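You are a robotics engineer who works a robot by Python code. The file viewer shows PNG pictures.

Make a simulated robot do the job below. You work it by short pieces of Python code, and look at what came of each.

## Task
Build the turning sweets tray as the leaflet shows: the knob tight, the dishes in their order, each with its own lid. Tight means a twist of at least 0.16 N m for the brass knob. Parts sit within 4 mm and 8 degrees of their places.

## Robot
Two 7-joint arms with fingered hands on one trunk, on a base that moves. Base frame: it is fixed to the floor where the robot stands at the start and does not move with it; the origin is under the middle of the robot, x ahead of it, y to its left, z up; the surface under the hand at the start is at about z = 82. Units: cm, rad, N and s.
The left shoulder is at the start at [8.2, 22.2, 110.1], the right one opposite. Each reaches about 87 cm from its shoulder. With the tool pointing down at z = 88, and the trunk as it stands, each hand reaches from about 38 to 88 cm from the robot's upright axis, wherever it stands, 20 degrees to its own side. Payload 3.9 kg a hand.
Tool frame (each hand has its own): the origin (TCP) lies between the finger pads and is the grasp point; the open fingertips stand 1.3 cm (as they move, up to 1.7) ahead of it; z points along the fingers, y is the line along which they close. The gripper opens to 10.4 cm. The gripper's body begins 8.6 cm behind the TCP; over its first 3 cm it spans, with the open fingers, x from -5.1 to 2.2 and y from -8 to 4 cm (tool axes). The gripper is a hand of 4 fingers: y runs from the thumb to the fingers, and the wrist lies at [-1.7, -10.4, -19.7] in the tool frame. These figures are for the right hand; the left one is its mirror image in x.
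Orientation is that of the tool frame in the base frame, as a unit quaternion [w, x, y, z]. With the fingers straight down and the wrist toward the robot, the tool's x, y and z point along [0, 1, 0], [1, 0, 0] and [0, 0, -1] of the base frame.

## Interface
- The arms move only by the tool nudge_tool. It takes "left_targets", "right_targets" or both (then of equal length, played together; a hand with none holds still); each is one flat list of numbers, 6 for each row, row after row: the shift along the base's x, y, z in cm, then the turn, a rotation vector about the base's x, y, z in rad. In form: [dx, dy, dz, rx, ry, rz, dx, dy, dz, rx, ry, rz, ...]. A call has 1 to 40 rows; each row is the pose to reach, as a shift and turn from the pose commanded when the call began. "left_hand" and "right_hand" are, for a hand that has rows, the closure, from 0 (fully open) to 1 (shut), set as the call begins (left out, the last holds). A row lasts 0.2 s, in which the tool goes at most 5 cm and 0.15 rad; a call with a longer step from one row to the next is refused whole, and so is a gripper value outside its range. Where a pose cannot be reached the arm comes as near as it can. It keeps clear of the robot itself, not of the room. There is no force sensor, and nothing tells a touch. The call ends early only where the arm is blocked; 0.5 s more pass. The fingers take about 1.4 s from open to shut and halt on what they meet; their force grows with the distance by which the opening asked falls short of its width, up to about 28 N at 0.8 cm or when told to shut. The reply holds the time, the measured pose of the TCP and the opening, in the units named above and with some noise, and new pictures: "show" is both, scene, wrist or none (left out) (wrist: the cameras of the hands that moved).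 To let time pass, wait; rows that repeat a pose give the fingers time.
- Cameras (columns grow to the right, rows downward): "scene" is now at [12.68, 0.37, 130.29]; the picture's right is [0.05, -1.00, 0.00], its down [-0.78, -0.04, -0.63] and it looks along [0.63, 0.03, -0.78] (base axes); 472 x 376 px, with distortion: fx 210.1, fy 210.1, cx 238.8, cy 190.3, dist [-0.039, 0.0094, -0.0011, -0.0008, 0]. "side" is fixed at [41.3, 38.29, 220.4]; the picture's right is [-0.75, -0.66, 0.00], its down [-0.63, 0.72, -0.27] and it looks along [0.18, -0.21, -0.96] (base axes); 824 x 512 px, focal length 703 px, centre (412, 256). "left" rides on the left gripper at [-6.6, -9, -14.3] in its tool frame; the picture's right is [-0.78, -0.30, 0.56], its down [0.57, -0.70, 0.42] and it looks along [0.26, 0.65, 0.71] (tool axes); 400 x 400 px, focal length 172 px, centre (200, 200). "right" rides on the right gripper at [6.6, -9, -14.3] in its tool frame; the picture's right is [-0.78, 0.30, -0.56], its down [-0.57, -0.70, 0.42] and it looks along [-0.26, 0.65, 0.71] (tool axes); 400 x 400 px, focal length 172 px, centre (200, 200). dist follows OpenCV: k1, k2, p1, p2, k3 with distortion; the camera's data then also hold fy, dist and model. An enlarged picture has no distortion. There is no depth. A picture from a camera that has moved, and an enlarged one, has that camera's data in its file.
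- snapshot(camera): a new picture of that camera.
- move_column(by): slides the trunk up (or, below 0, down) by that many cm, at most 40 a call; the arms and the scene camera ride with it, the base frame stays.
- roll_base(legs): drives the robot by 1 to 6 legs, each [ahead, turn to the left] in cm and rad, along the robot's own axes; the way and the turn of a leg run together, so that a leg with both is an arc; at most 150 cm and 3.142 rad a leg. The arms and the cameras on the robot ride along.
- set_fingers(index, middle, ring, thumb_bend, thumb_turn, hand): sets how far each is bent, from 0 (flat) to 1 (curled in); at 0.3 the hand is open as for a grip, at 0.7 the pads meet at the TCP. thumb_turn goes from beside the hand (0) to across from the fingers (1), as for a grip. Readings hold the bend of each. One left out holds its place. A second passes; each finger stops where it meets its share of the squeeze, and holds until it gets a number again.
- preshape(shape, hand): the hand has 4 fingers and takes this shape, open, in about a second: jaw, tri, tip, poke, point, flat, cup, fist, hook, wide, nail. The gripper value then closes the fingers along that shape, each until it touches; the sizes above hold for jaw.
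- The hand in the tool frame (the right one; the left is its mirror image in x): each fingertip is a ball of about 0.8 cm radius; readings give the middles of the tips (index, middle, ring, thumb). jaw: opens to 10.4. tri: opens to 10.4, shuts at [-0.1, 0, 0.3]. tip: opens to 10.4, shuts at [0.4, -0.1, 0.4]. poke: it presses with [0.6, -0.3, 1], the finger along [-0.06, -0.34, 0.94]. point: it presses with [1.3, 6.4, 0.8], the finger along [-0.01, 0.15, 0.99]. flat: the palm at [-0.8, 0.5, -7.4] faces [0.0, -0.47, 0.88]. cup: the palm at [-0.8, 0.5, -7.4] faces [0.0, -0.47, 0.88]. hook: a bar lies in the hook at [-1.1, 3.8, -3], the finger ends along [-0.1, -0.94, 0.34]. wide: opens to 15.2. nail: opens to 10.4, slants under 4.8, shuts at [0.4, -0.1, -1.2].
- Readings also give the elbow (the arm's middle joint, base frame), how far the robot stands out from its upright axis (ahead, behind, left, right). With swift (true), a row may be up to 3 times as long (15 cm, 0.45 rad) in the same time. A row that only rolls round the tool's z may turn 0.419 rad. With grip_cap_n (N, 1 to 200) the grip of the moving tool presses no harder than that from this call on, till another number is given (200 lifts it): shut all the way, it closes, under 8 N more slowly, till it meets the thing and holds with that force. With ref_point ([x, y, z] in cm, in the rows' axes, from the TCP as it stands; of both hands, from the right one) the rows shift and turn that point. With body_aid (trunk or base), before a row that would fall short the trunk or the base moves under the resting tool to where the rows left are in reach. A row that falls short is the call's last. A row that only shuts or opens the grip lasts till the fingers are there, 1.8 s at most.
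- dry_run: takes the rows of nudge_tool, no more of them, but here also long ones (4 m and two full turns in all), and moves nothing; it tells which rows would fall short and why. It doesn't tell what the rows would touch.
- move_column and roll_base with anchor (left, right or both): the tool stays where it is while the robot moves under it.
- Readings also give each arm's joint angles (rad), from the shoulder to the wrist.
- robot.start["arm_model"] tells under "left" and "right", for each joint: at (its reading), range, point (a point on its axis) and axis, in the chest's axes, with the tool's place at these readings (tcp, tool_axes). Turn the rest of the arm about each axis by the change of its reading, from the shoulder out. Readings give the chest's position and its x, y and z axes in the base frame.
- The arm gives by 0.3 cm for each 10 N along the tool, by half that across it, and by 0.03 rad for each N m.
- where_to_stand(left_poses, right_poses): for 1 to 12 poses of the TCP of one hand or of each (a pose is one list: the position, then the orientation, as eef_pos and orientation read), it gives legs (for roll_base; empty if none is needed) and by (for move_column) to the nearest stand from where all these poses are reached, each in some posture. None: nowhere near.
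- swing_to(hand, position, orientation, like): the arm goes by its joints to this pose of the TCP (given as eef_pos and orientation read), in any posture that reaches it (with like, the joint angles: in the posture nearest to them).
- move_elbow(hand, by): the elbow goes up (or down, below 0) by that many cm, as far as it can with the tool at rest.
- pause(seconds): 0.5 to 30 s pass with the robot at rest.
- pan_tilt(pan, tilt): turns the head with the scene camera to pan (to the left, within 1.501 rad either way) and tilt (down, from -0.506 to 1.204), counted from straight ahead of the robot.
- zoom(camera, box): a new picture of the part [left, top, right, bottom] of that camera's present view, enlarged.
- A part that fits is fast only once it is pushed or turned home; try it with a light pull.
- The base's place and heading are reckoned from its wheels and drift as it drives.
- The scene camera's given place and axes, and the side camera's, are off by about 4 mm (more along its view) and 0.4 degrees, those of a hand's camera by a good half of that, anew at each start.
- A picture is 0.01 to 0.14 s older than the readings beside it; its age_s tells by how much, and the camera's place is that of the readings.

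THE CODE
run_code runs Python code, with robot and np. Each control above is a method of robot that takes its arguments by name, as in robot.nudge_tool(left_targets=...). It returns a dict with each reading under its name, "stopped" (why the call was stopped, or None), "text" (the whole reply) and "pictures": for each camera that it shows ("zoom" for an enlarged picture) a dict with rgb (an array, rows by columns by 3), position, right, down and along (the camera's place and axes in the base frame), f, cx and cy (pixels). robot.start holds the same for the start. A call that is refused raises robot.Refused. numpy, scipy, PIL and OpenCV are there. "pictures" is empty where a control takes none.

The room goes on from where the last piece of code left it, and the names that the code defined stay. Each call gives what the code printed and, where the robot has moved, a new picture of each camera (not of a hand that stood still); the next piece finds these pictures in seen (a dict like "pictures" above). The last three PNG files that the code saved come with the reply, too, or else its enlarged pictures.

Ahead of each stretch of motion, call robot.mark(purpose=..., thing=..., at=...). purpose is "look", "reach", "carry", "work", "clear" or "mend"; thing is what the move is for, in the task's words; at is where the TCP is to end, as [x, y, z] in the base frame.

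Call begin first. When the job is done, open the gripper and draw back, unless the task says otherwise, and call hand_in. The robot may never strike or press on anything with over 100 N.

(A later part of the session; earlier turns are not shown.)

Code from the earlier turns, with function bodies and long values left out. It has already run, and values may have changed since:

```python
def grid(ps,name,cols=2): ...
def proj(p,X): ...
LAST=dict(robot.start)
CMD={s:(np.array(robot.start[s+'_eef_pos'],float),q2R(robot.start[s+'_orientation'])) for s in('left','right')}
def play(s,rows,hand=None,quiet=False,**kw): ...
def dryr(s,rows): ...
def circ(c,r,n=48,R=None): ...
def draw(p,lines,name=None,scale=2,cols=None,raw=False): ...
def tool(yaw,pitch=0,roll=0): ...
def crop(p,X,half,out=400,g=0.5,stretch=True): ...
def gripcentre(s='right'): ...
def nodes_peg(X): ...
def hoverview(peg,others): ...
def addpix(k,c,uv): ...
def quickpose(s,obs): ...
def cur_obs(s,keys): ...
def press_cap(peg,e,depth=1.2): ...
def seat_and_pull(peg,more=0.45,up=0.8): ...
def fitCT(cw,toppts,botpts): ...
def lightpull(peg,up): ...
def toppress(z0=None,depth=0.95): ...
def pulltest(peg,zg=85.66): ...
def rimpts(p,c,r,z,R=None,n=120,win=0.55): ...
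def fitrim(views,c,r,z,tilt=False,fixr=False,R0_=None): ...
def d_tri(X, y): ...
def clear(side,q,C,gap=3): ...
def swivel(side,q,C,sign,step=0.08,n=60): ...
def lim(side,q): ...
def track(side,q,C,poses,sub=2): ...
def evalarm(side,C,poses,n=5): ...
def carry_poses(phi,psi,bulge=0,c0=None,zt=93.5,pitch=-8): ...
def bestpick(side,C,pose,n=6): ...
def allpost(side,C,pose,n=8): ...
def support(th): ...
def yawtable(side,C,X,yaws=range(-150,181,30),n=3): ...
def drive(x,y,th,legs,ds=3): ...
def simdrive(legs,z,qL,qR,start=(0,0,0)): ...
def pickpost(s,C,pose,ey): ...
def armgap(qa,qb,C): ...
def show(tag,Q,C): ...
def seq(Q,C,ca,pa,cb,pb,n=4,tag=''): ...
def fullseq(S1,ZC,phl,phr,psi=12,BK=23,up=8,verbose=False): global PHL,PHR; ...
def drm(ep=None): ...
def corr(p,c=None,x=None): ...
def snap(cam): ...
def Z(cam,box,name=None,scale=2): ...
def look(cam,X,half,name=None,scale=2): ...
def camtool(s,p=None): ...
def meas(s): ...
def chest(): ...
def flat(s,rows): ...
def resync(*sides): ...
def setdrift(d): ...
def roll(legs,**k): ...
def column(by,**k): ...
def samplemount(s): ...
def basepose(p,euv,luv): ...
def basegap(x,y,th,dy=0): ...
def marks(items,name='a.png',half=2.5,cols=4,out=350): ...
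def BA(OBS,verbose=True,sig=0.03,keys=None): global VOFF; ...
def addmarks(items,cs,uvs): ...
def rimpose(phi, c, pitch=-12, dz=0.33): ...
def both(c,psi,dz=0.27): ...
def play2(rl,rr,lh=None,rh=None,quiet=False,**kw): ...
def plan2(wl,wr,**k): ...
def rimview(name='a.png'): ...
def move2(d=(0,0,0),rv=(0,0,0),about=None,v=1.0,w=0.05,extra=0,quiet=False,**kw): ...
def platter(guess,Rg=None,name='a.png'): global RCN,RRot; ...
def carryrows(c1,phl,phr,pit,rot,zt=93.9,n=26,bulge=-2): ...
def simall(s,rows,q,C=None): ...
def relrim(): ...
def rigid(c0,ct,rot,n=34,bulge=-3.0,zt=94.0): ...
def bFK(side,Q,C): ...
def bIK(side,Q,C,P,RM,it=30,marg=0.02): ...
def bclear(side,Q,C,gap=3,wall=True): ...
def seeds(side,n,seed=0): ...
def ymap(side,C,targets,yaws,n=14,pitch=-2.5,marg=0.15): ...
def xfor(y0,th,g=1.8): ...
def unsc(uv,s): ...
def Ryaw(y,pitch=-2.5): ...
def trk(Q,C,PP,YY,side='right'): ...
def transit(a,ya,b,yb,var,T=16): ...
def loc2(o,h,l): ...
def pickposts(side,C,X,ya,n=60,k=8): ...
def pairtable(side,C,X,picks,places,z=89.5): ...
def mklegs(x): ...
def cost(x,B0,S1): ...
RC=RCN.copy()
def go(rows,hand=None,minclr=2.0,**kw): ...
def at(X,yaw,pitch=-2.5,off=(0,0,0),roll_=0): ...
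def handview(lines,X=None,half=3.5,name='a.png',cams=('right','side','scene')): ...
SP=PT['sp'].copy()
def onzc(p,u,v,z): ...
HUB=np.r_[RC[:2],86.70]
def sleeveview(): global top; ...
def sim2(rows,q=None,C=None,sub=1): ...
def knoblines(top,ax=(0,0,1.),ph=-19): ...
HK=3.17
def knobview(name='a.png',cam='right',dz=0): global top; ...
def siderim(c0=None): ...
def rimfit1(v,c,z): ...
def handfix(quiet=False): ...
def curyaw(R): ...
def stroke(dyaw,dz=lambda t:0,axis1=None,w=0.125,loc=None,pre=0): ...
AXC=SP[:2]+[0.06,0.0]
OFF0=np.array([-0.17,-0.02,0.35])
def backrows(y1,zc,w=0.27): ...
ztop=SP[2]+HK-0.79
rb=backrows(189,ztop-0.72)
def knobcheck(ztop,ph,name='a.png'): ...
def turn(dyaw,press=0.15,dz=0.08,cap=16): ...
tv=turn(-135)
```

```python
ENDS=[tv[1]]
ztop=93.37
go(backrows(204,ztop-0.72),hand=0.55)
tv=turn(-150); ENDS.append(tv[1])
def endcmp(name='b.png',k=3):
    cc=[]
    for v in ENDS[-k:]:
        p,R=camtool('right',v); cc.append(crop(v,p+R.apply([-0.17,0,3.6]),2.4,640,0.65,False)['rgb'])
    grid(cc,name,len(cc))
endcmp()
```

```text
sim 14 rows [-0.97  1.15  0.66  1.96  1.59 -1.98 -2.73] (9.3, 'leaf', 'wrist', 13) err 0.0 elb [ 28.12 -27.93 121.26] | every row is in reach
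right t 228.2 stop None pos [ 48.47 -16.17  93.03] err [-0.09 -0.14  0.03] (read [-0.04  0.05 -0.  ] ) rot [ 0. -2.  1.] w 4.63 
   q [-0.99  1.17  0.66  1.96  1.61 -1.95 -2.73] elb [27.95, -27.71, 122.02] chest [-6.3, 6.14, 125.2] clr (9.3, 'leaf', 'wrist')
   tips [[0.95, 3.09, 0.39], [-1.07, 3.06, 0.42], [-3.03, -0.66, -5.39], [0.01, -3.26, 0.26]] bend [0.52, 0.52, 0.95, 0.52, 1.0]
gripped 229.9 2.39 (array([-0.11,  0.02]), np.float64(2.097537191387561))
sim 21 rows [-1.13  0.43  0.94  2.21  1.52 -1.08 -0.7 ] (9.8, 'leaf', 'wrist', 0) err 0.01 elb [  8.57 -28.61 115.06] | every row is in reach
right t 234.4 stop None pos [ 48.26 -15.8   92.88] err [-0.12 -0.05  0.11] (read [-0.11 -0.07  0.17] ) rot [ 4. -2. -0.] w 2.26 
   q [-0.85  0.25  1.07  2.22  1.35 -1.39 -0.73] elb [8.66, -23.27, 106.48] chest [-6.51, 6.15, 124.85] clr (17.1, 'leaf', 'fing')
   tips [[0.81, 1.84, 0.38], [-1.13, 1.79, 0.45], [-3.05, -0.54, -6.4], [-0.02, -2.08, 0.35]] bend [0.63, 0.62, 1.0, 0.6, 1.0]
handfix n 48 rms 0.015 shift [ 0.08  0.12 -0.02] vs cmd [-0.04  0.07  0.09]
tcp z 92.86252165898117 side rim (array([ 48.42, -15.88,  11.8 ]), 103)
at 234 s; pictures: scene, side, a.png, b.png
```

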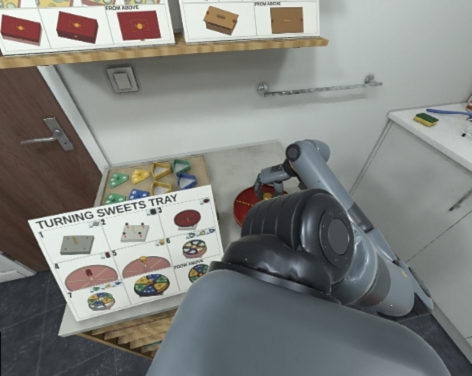

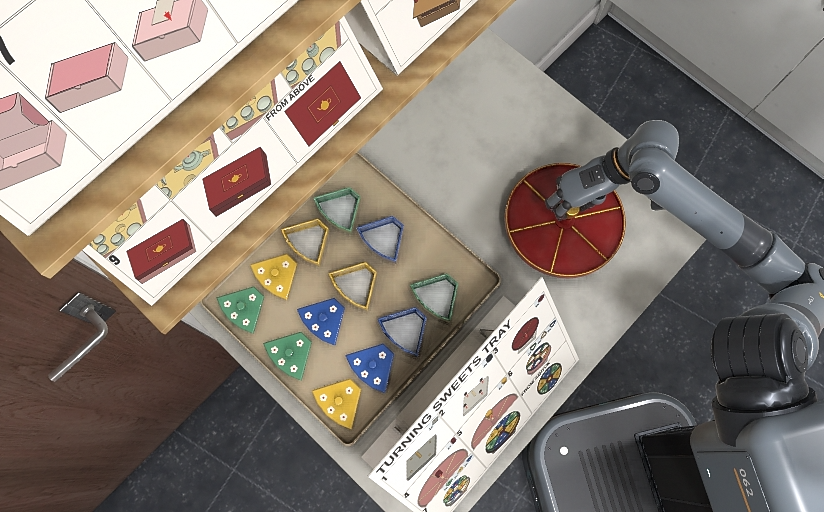

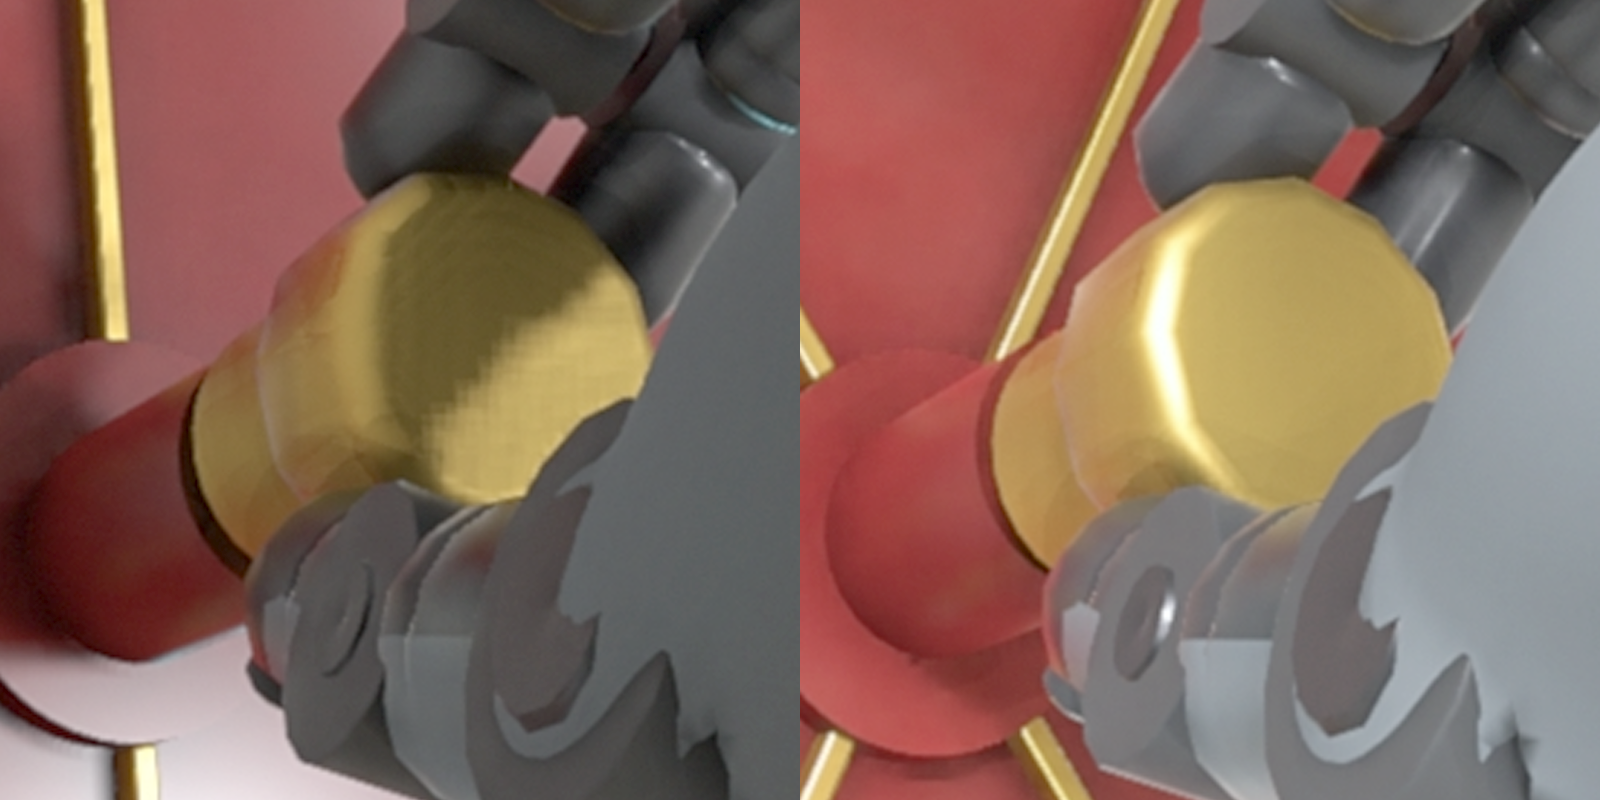

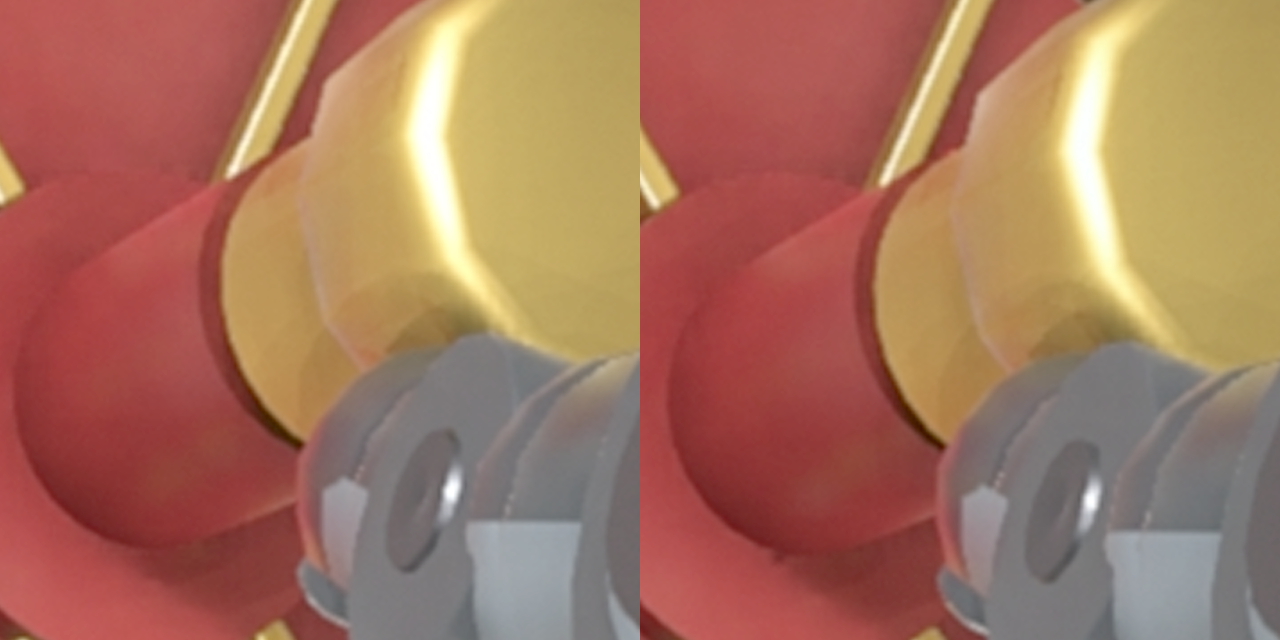

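```python
ztop-=0.05
go(backrows(205,ztop-0.72),hand=0.56)
tv=turn(-160); ENDS.append(tv[1]); endcmp()
```

```text
sim 14 rows [-0.98  1.16  0.66  1.96  1.59 -1.98 -2.74] (9.1, 'leaf', 'wrist', 13) err 0.02 elb [ 28.11 -27.89 121.29] | every row is in reach
right t 237.7 stop None pos [ 48.49 -16.14  92.91] err [-0.07 -0.11 -0.04] (read [0.05 0.04 0.02] ) rot [-0.  5.  2.] w 4.54 
   q [-0.98  1.16  0.65  1.96  1.59 -1.97 -2.74] elb [27.98, -27.77, 121.53] chest [-6.41, 5.99, 124.91] clr (9.2, 'leaf', 'wrist')
   tips [[1.0, 3.12, 0.42], [-1.04, 3.02, 0.36], [-3.03, -0.67, -5.42], [-0.06, -3.21, 0.31]] bend [0.52, 0.53, 0.95, 0.52, 1.0]
gripped 239.4 2.34 (array([-0.13,  0.06]), np.float64(2.1071889672498987))
sim 22 rows [-1.13  0.38  0.92  2.27  1.38 -1.03 -0.51] (9.6, 'leaf', 'wrist', 0) err 0.02 elb [  7.18 -28.17 114.18] | every row is in reach
right t 244.1 stop None pos [ 48.27 -15.67  92.92] err [-0.13  0.06  0.2 ] (read [-0.03 -0.06  0.19] ) rot [ 3.  0. -1.] w 2.26 
   q [-0.88  0.21  1.03  2.27  1.26 -1.3  -0.57] elb [7.15, -23.24, 106.59] chest [-6.49, 6.21, 124.82] clr (17.7, 'leaf', 'fing')
   tips [[0.74, 1.72, 0.39], [-1.16, 1.75, 0.37], [-3.0, -0.47, -6.4], [-0.05, -2.2, 0.32]] bend [0.63, 0.62, 1.0, 0.6, 1.0]
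handfix n 48 rms 0.014 shift [ 0.12  0.05 -0.09] vs cmd [-0.01  0.11  0.11]
tcp z 92.83217802994277 side rim (array([ 48.42, -15.88,  11.8 ]), 102)
at 244 s; pictures: scene, right, side, a.png, b.png
```

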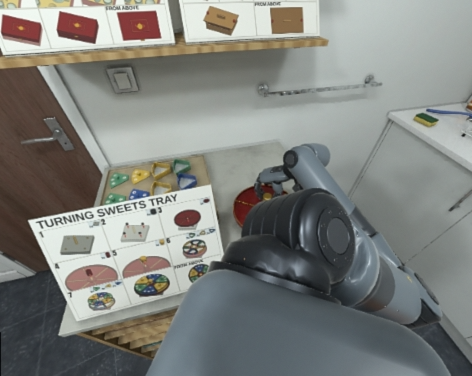

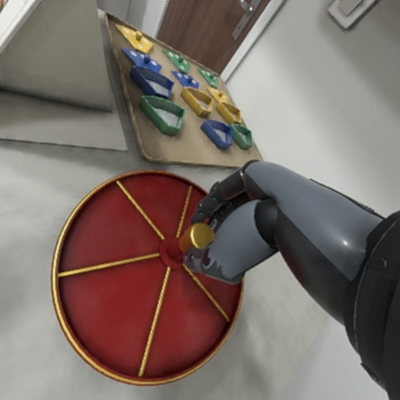

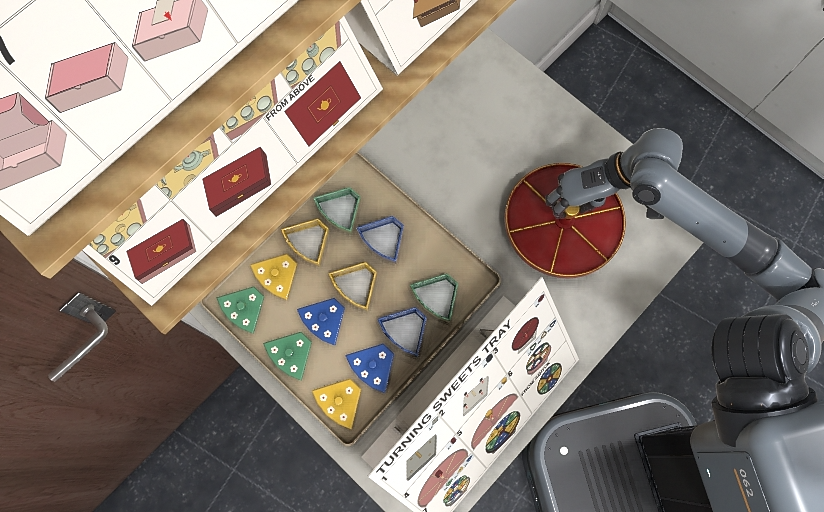

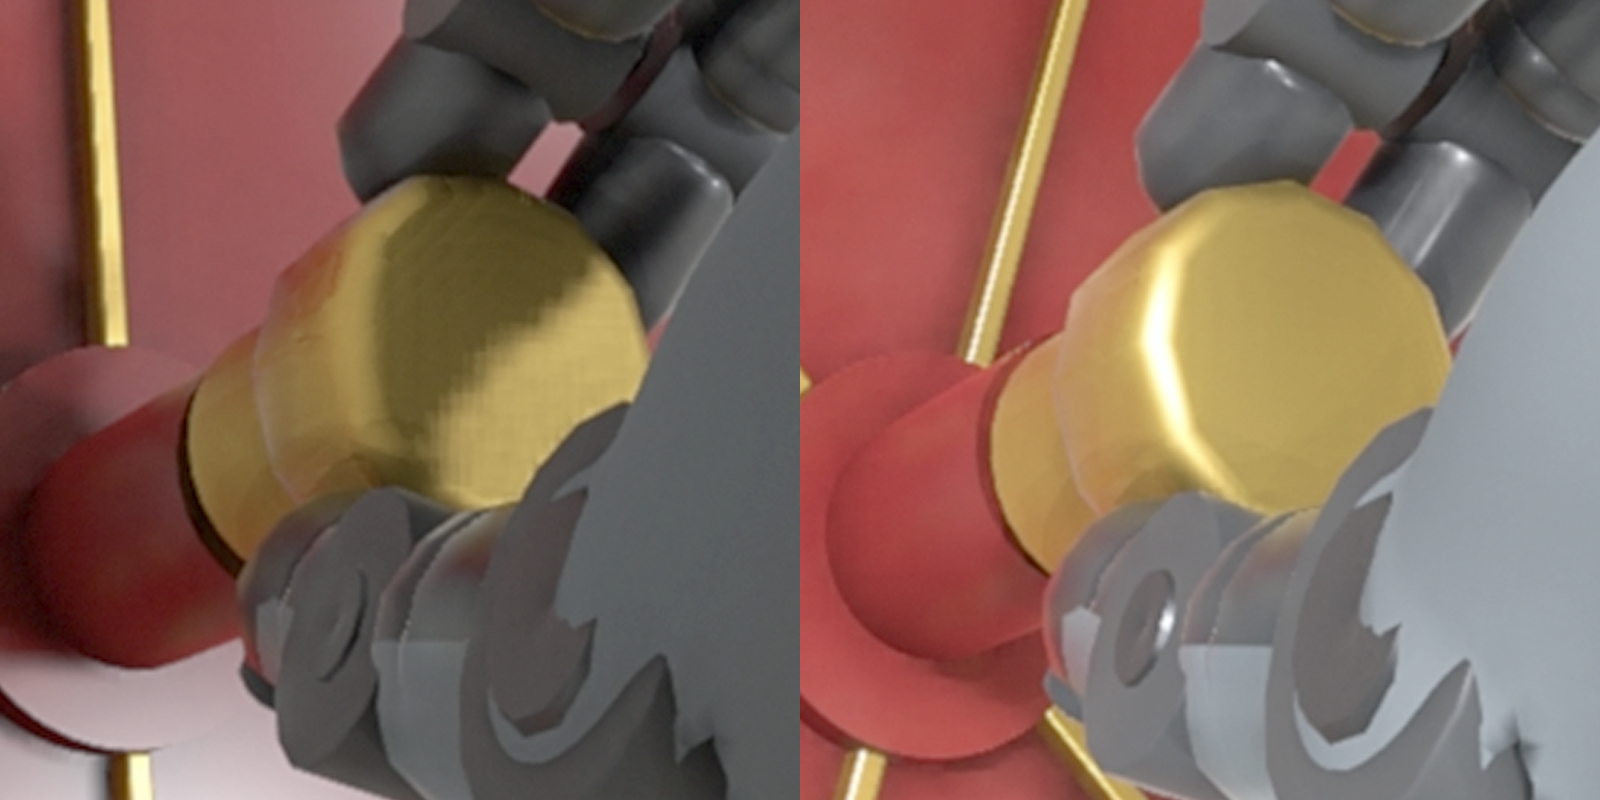

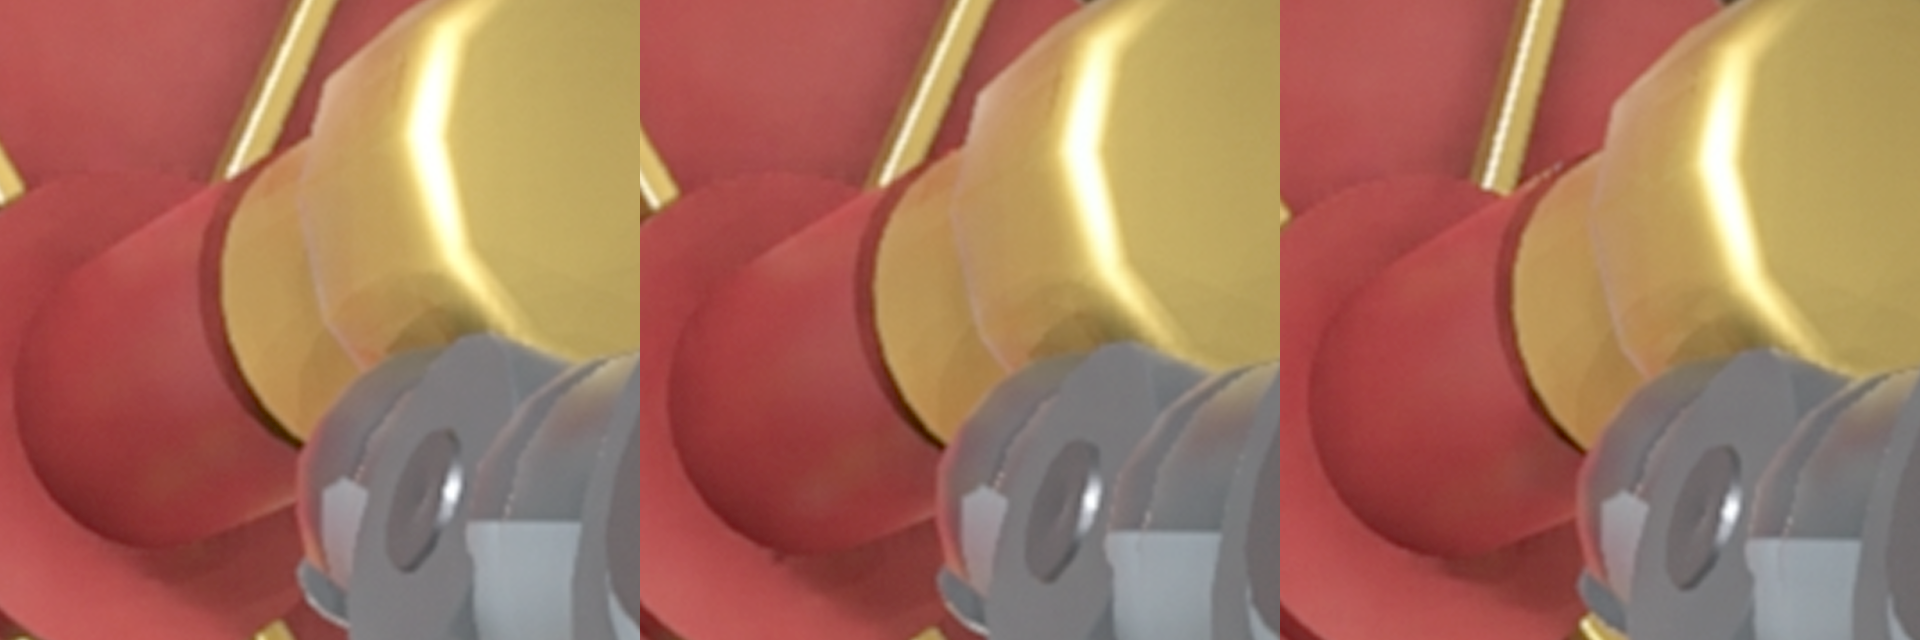

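```python
ztop-=0.055
go(backrows(205,ztop-0.72),hand=0.56)
tv=turn(-160); ENDS.append(tv[1]); endcmp()
```

```text
sim 14 rows [-0.98  1.16  0.66  1.96  1.59 -1.98 -2.74] (9.1, 'leaf', 'wrist', 13) err 0.01 elb [ 28.1  -27.85 121.28] | every row is in reach
right t 247.2 stop None pos [ 48.53 -16.13  92.86] err [-0.03 -0.1  -0.04] (read [0.03 0.09 0.01] ) rot [2. 4. 3.] w 4.54 
   q [-0.99  1.18  0.65  1.96  1.61 -1.95 -2.74] elb [28.3, -27.69, 122.3] chest [-6.45, 6.17, 125.06] clr (9.0, 'leaf', 'wrist')
   tips [[0.95, 3.04, 0.38], [-1.12, 3.15, 0.49], [-2.97, -0.63, -5.42], [0.02, -3.18, 0.34]] bend [0.53, 0.52, 0.95, 0.53, 1.0]
gripped 248.9 2.24 (array([-0.23,  0.06]), np.float64(2.080470465191075))
sim 22 rows [-1.13  0.38  0.91  2.26  1.39 -1.03 -0.52] (9.6, 'leaf', 'wrist', 0) err 0.01 elb [  7.17 -28.   114.34] | every row is in reach
right t 253.7 stop None pos [ 48.37 -15.64  92.88] err [-0.03  0.09  0.22] (read [0.02 0.01 0.08] ) rot [ 2.  1. -3.] w 2.16 
   q [-0.86  0.2   1.04  2.27  1.24 -1.33 -0.58] elb [7.33, -22.59, 106.27] chest [-6.43, 6.14, 124.92] clr (17.8, 'leaf', 'fing')
   tips [[0.89, 1.85, 0.41], [-1.11, 1.8, 0.45], [-3.04, -0.45, -6.48], [0.02, -2.07, 0.33]] bend [0.62, 0.63, 1.0, 0.6, 1.0]
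handfix n 47 rms 0.014 shift [ 0.06 -0.02 -0.09] vs cmd [0.03 0.07 0.13]
tcp z 92.79310307768466 side rim (array([ 48.42, -15.88,  11.81]), 102)
at 254 s; pictures: scene, side, a.png, b.png
```

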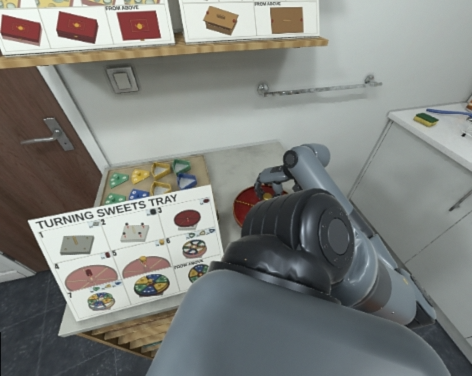

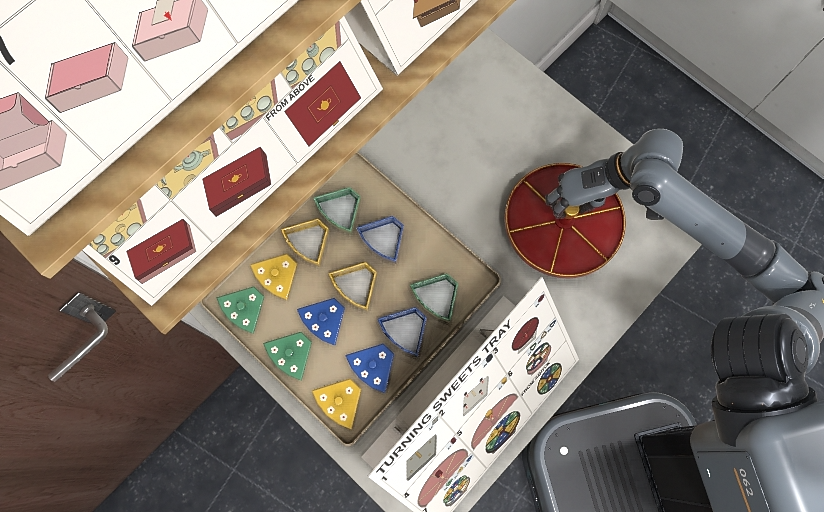

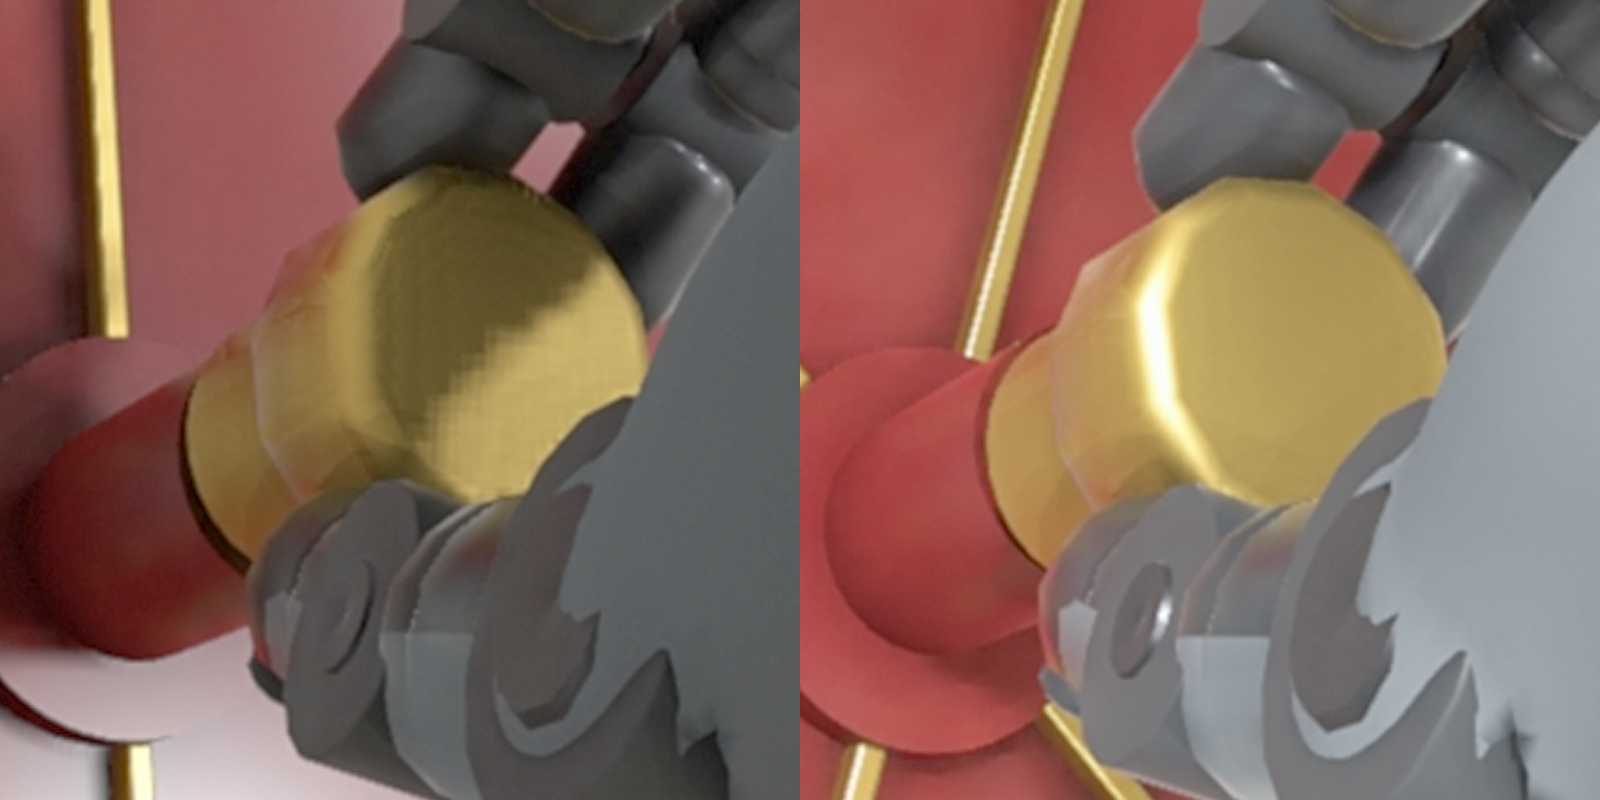

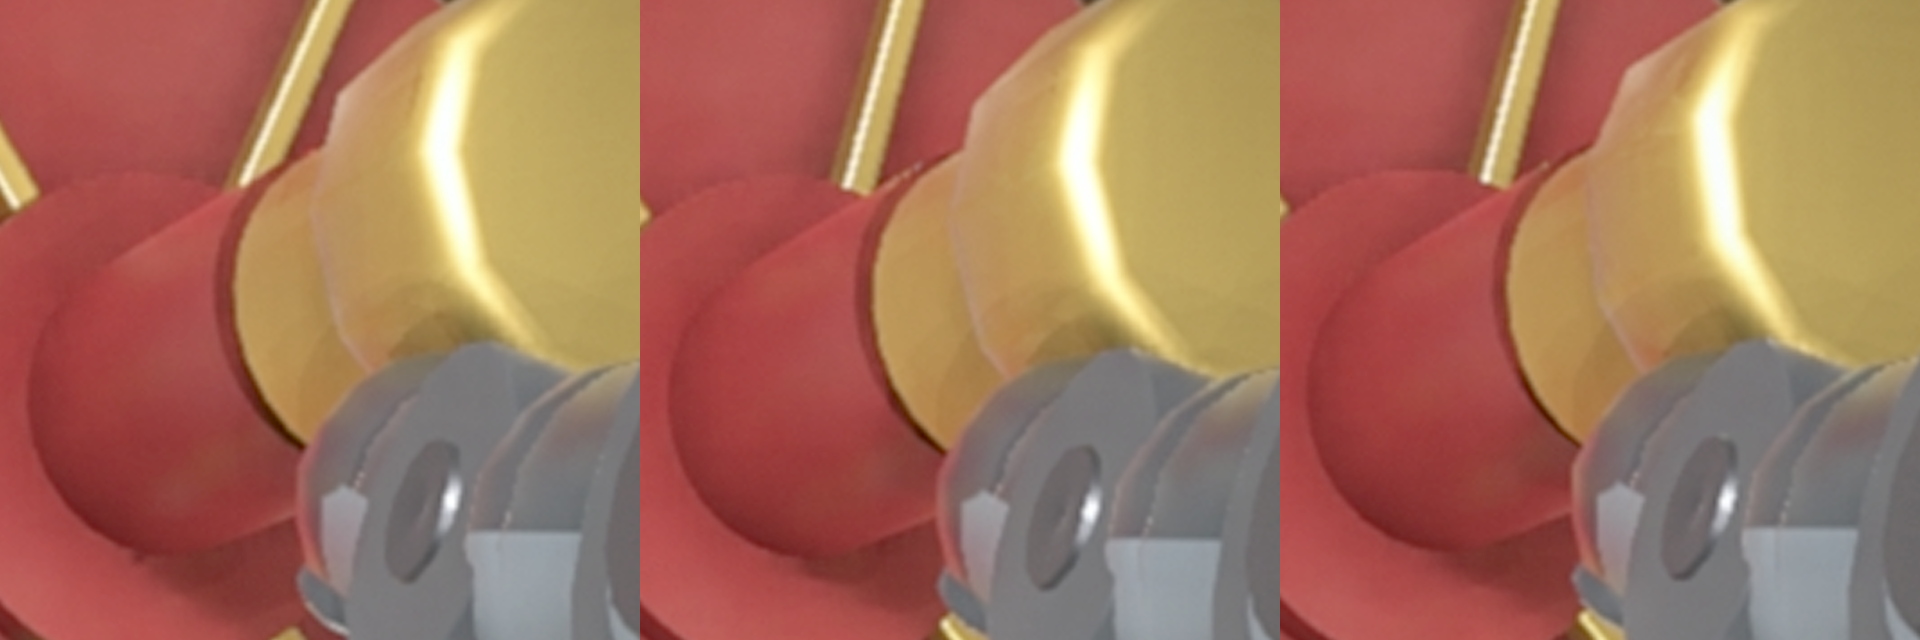

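```python
from scipy.ndimage import map_coordinates
def ribangle(v=None,z=86.55,rs=np.arange(4,11.2,0.4)):
    v=v or look('side',RC,14); q=corr(v); im=v['rgb'].astype(float); gold=np.clip(np.minimum(im[...,0]-im[...,2],im[...,1]-im[...,2])-25,0,60)
    a=np.arange(0,360,0.25); S=np.zeros(len(a))
    for r in rs:
        uv=proj(q,np.c_[RC[0]+r*np.cos(np.radians(a)),RC[1]+r*np.sin(np.radians(a)),0*a+z])-0.5; S+=map_coordinates(gold,[uv[:,1],uv[:,0]],order=1)
    F=S.reshape(6,-1).sum(0); k=F.argmax(); idx=np.arange(k-12,k+13); w=np.maximum(F[idx%240]-0.4*F.max(),0)
    return float((idx*w).sum()/w.sum()*0.25%60)
rib0=ribangle(); print(rib0)
def turn2(parts,press=0.2,cap=15):
    p,R=CMD['right']; play('right',[(p,R)],hand=1,grip_cap_n=cap,quiet=True); V=[look('right',SP+[0,0,0.3],5)]
    for i,dy in enumerate(parts):
        rows=stroke(dy,lambda t:-(press if i==0 else 0)*min(1,t*8)+0.125*dy/360*t,loc=OFF0,w=0.14); assert dryr('right',rows).startswith('every'); play('right',rows,quiet=True)
        V.append(look('right',SP+[0,0,0.3],5)); ra=ribangle(); pc,Rc=camtool('right')
        print('yaw',round(curyaw(CMD['right'][1])%360),'ribs',round(ra,2),'twist mrad',np.round((Rc*CMD['right'][1].inv()).as_rotvec()*1000,0),'tips',LAST['right_fingertips'],'t',LAST['time'])
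        if abs((ra-rib0+30)%60-30)>2: print('platter turned'); break
    cc=[]
    for v in V:
        p,R=camtool('right',v); cc.append(crop(v,p+R.apply([-0.17,0,1.2]),3.0,640,0.65,False)['rgb'])
    grid(cc,'a.png',len(cc)); return V
ztop-=0.055
go(backrows(205,ztop-0.72),hand=0.56)
tv=turn2([-75,-85]); ENDS.append(tv[-1]); endcmp()
```

```text
54.08331566450639
sim 14 rows [-0.97  1.15  0.65  1.96  1.59 -1.98 -2.74] (9.1, 'leaf', 'wrist', 13) err 0.01 elb [ 28.14 -27.91 121.24] | every row is in reach
right t 257.0 stop None pos [ 48.36 -16.08  92.73] err [-0.2  -0.06 -0.11] (read [-0.01 -0.01  0.04] ) rot [0. 4. 4.] w 4.47 
   q [-0.99  1.17  0.66  1.96  1.6  -1.96 -2.74] elb [28.21, -27.69, 121.89] chest [-6.28, 6.17, 124.85] clr (9.1, 'leaf', 'wrist')
   tips [[1.0, 3.05, 0.4], [-1.1, 3.12, 0.44], [-3.0, -0.67, -5.42], [-0.02, -3.14, 0.35]] bend [0.52, 0.52, 0.95, 0.54, 1.0]
yaw 130 ribs 54.09 twist mrad [-0.  5. -2.] tips [[0.79, 1.77, 0.42], [-1.15, 1.93, 0.4], [-3.08, -0.47, -6.38], [0.01, -2.13, 0.31]] t 261.0
yaw 45 ribs 54.08 twist mrad [ 3. -4. -3.] tips [[0.79, 1.77, 0.42], [-1.16, 1.77, 0.38], [-3.08, -0.47, -6.38], [0.01, -2.13, 0.31]] t 263.8
at 264 s; pictures: scene, side, a.png, b.png
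```

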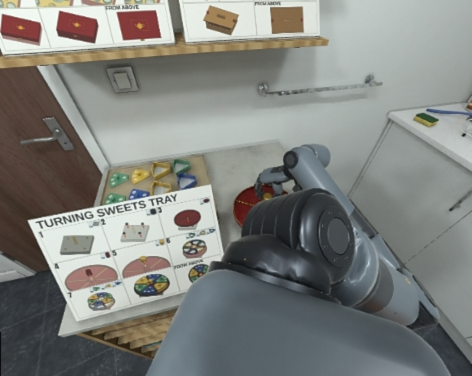

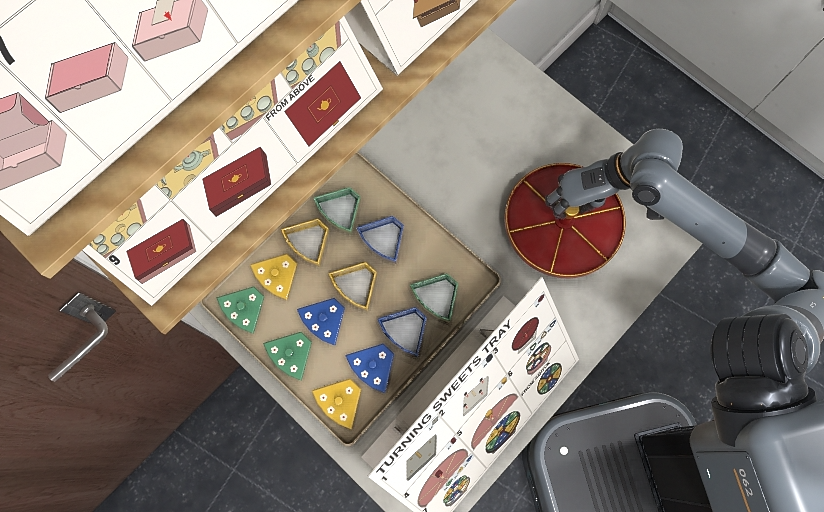

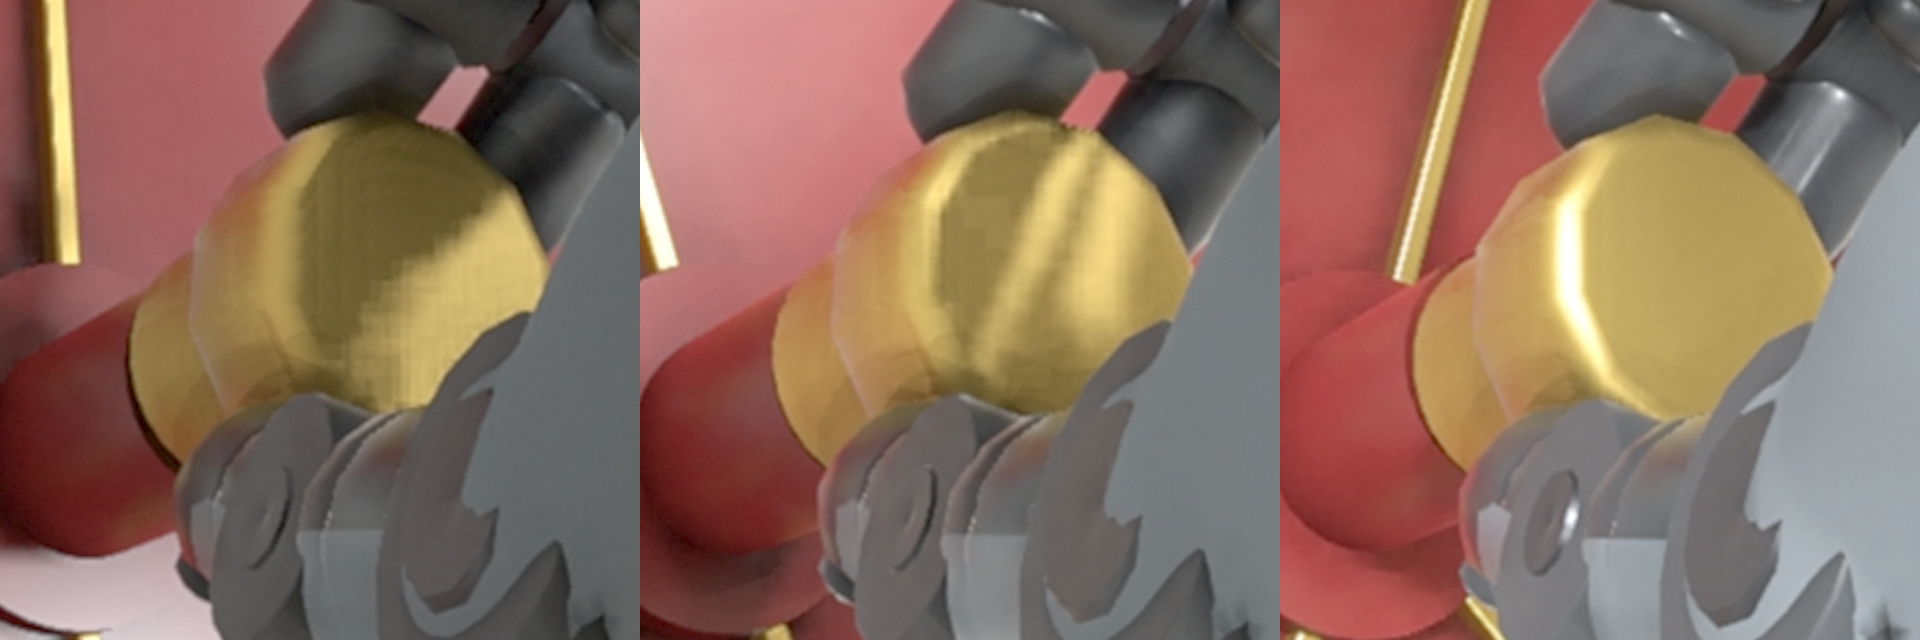

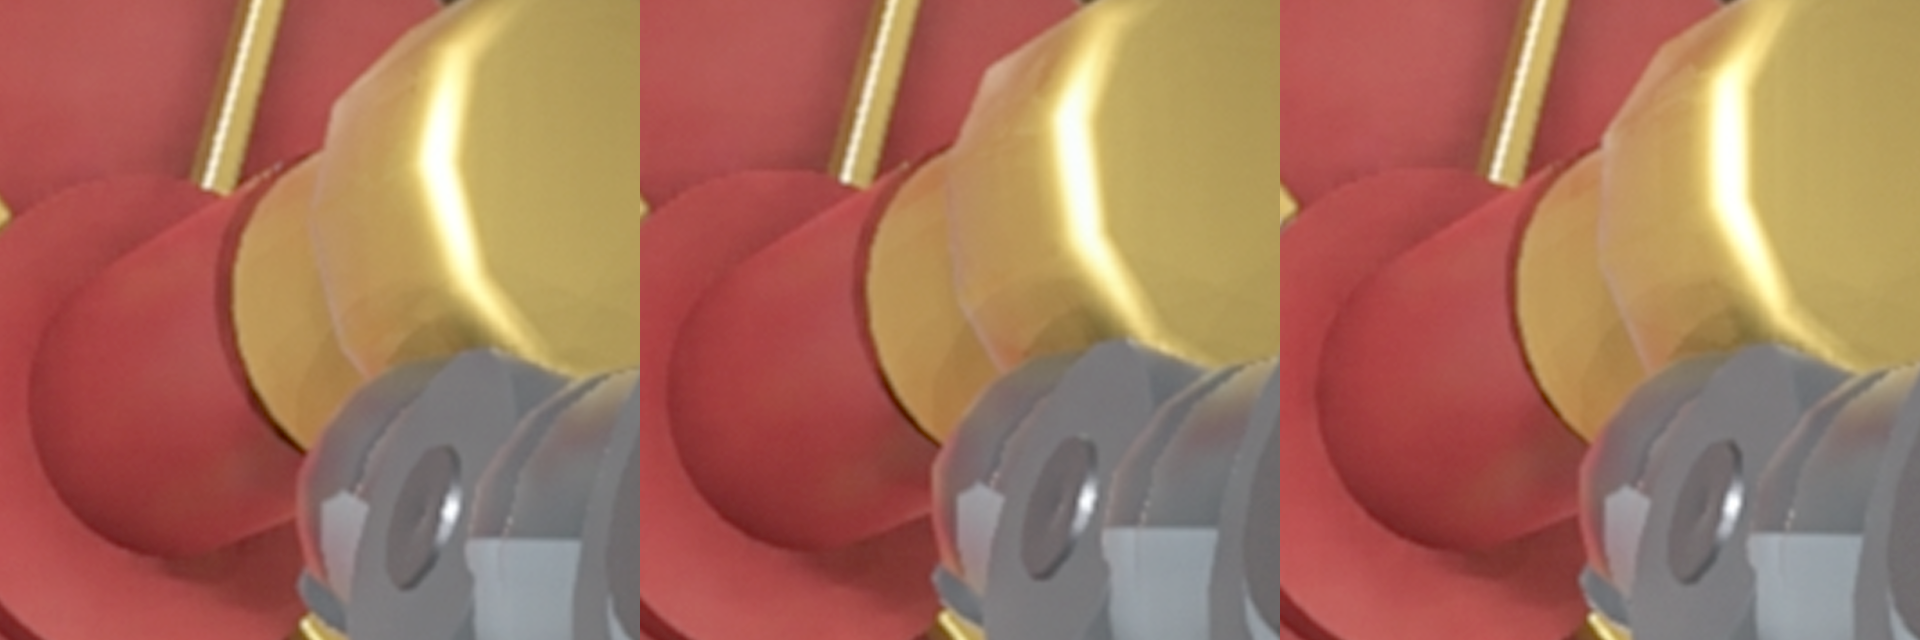

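```python
ztop-=0.055
go(backrows(205,ztop-0.72),hand=0.56)
tv=turn2([-45,-45,-70]); ENDS.append(tv[-1]); endcmp()
def vshow(V,name='a.png'):
    cc=[]
    for v in V:
        p,R=camtool('right',v); cc.append(crop(v,p+R.apply([-0.17,0,1.0]),2.6,560,0.65,False)['rgb'])
    grid(cc,name,2)
vshow(tv)
```

```text
sim 14 rows [-0.97  1.15  0.65  1.96  1.58 -1.98 -2.74] (9.0, 'leaf', 'wrist', 13) err 0.01 elb [ 28.18 -27.98 121.17] | every row is in reach
right t 267.0 stop None pos [ 48.48 -16.    92.87] err [-0.08  0.03  0.09] (read [0.04 0.15 0.1 ] ) rot [ 2. -2.  3.] w 4.57 
   q [-0.99  1.17  0.64  1.96  1.6  -1.95 -2.74] elb [27.99, -27.59, 121.99] chest [-6.42, 6.16, 125.19] clr (8.9, 'leaf', 'wrist')
   tips [[0.99, 3.18, 0.39], [-1.11, 3.14, 0.4], [-3.02, -0.69, -5.37], [0.0, -3.16, 0.3]] bend [0.52, 0.53, 0.95, 0.52, 1.0]
yaw 160 ribs 54.09 twist mrad [ 2. -1.  0.] tips [[0.73, 1.83, 0.44], [-1.02, 1.86, 0.28], [-3.09, -0.54, -6.41], [-0.01, -2.04, 0.24]] t 270.7
yaw 115 ribs 54.08 twist mrad [ 1. -6.  3.] tips [[0.73, 1.83, 0.44], [-1.02, 1.86, 0.28], [-3.0, -0.37, -6.46], [-0.01, -2.04, 0.24]] t 272.6
yaw 45 ribs 54.07 twist mrad [ 5. -3.  0.] tips [[0.73, 1.83, 0.44], [-1.02, 1.86, 0.28], [-3.0, -0.37, -6.46], [-0.01, -2.04, 0.24]] t 275.1
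at 275 s; pictures: scene, side, b.png, a.png
```

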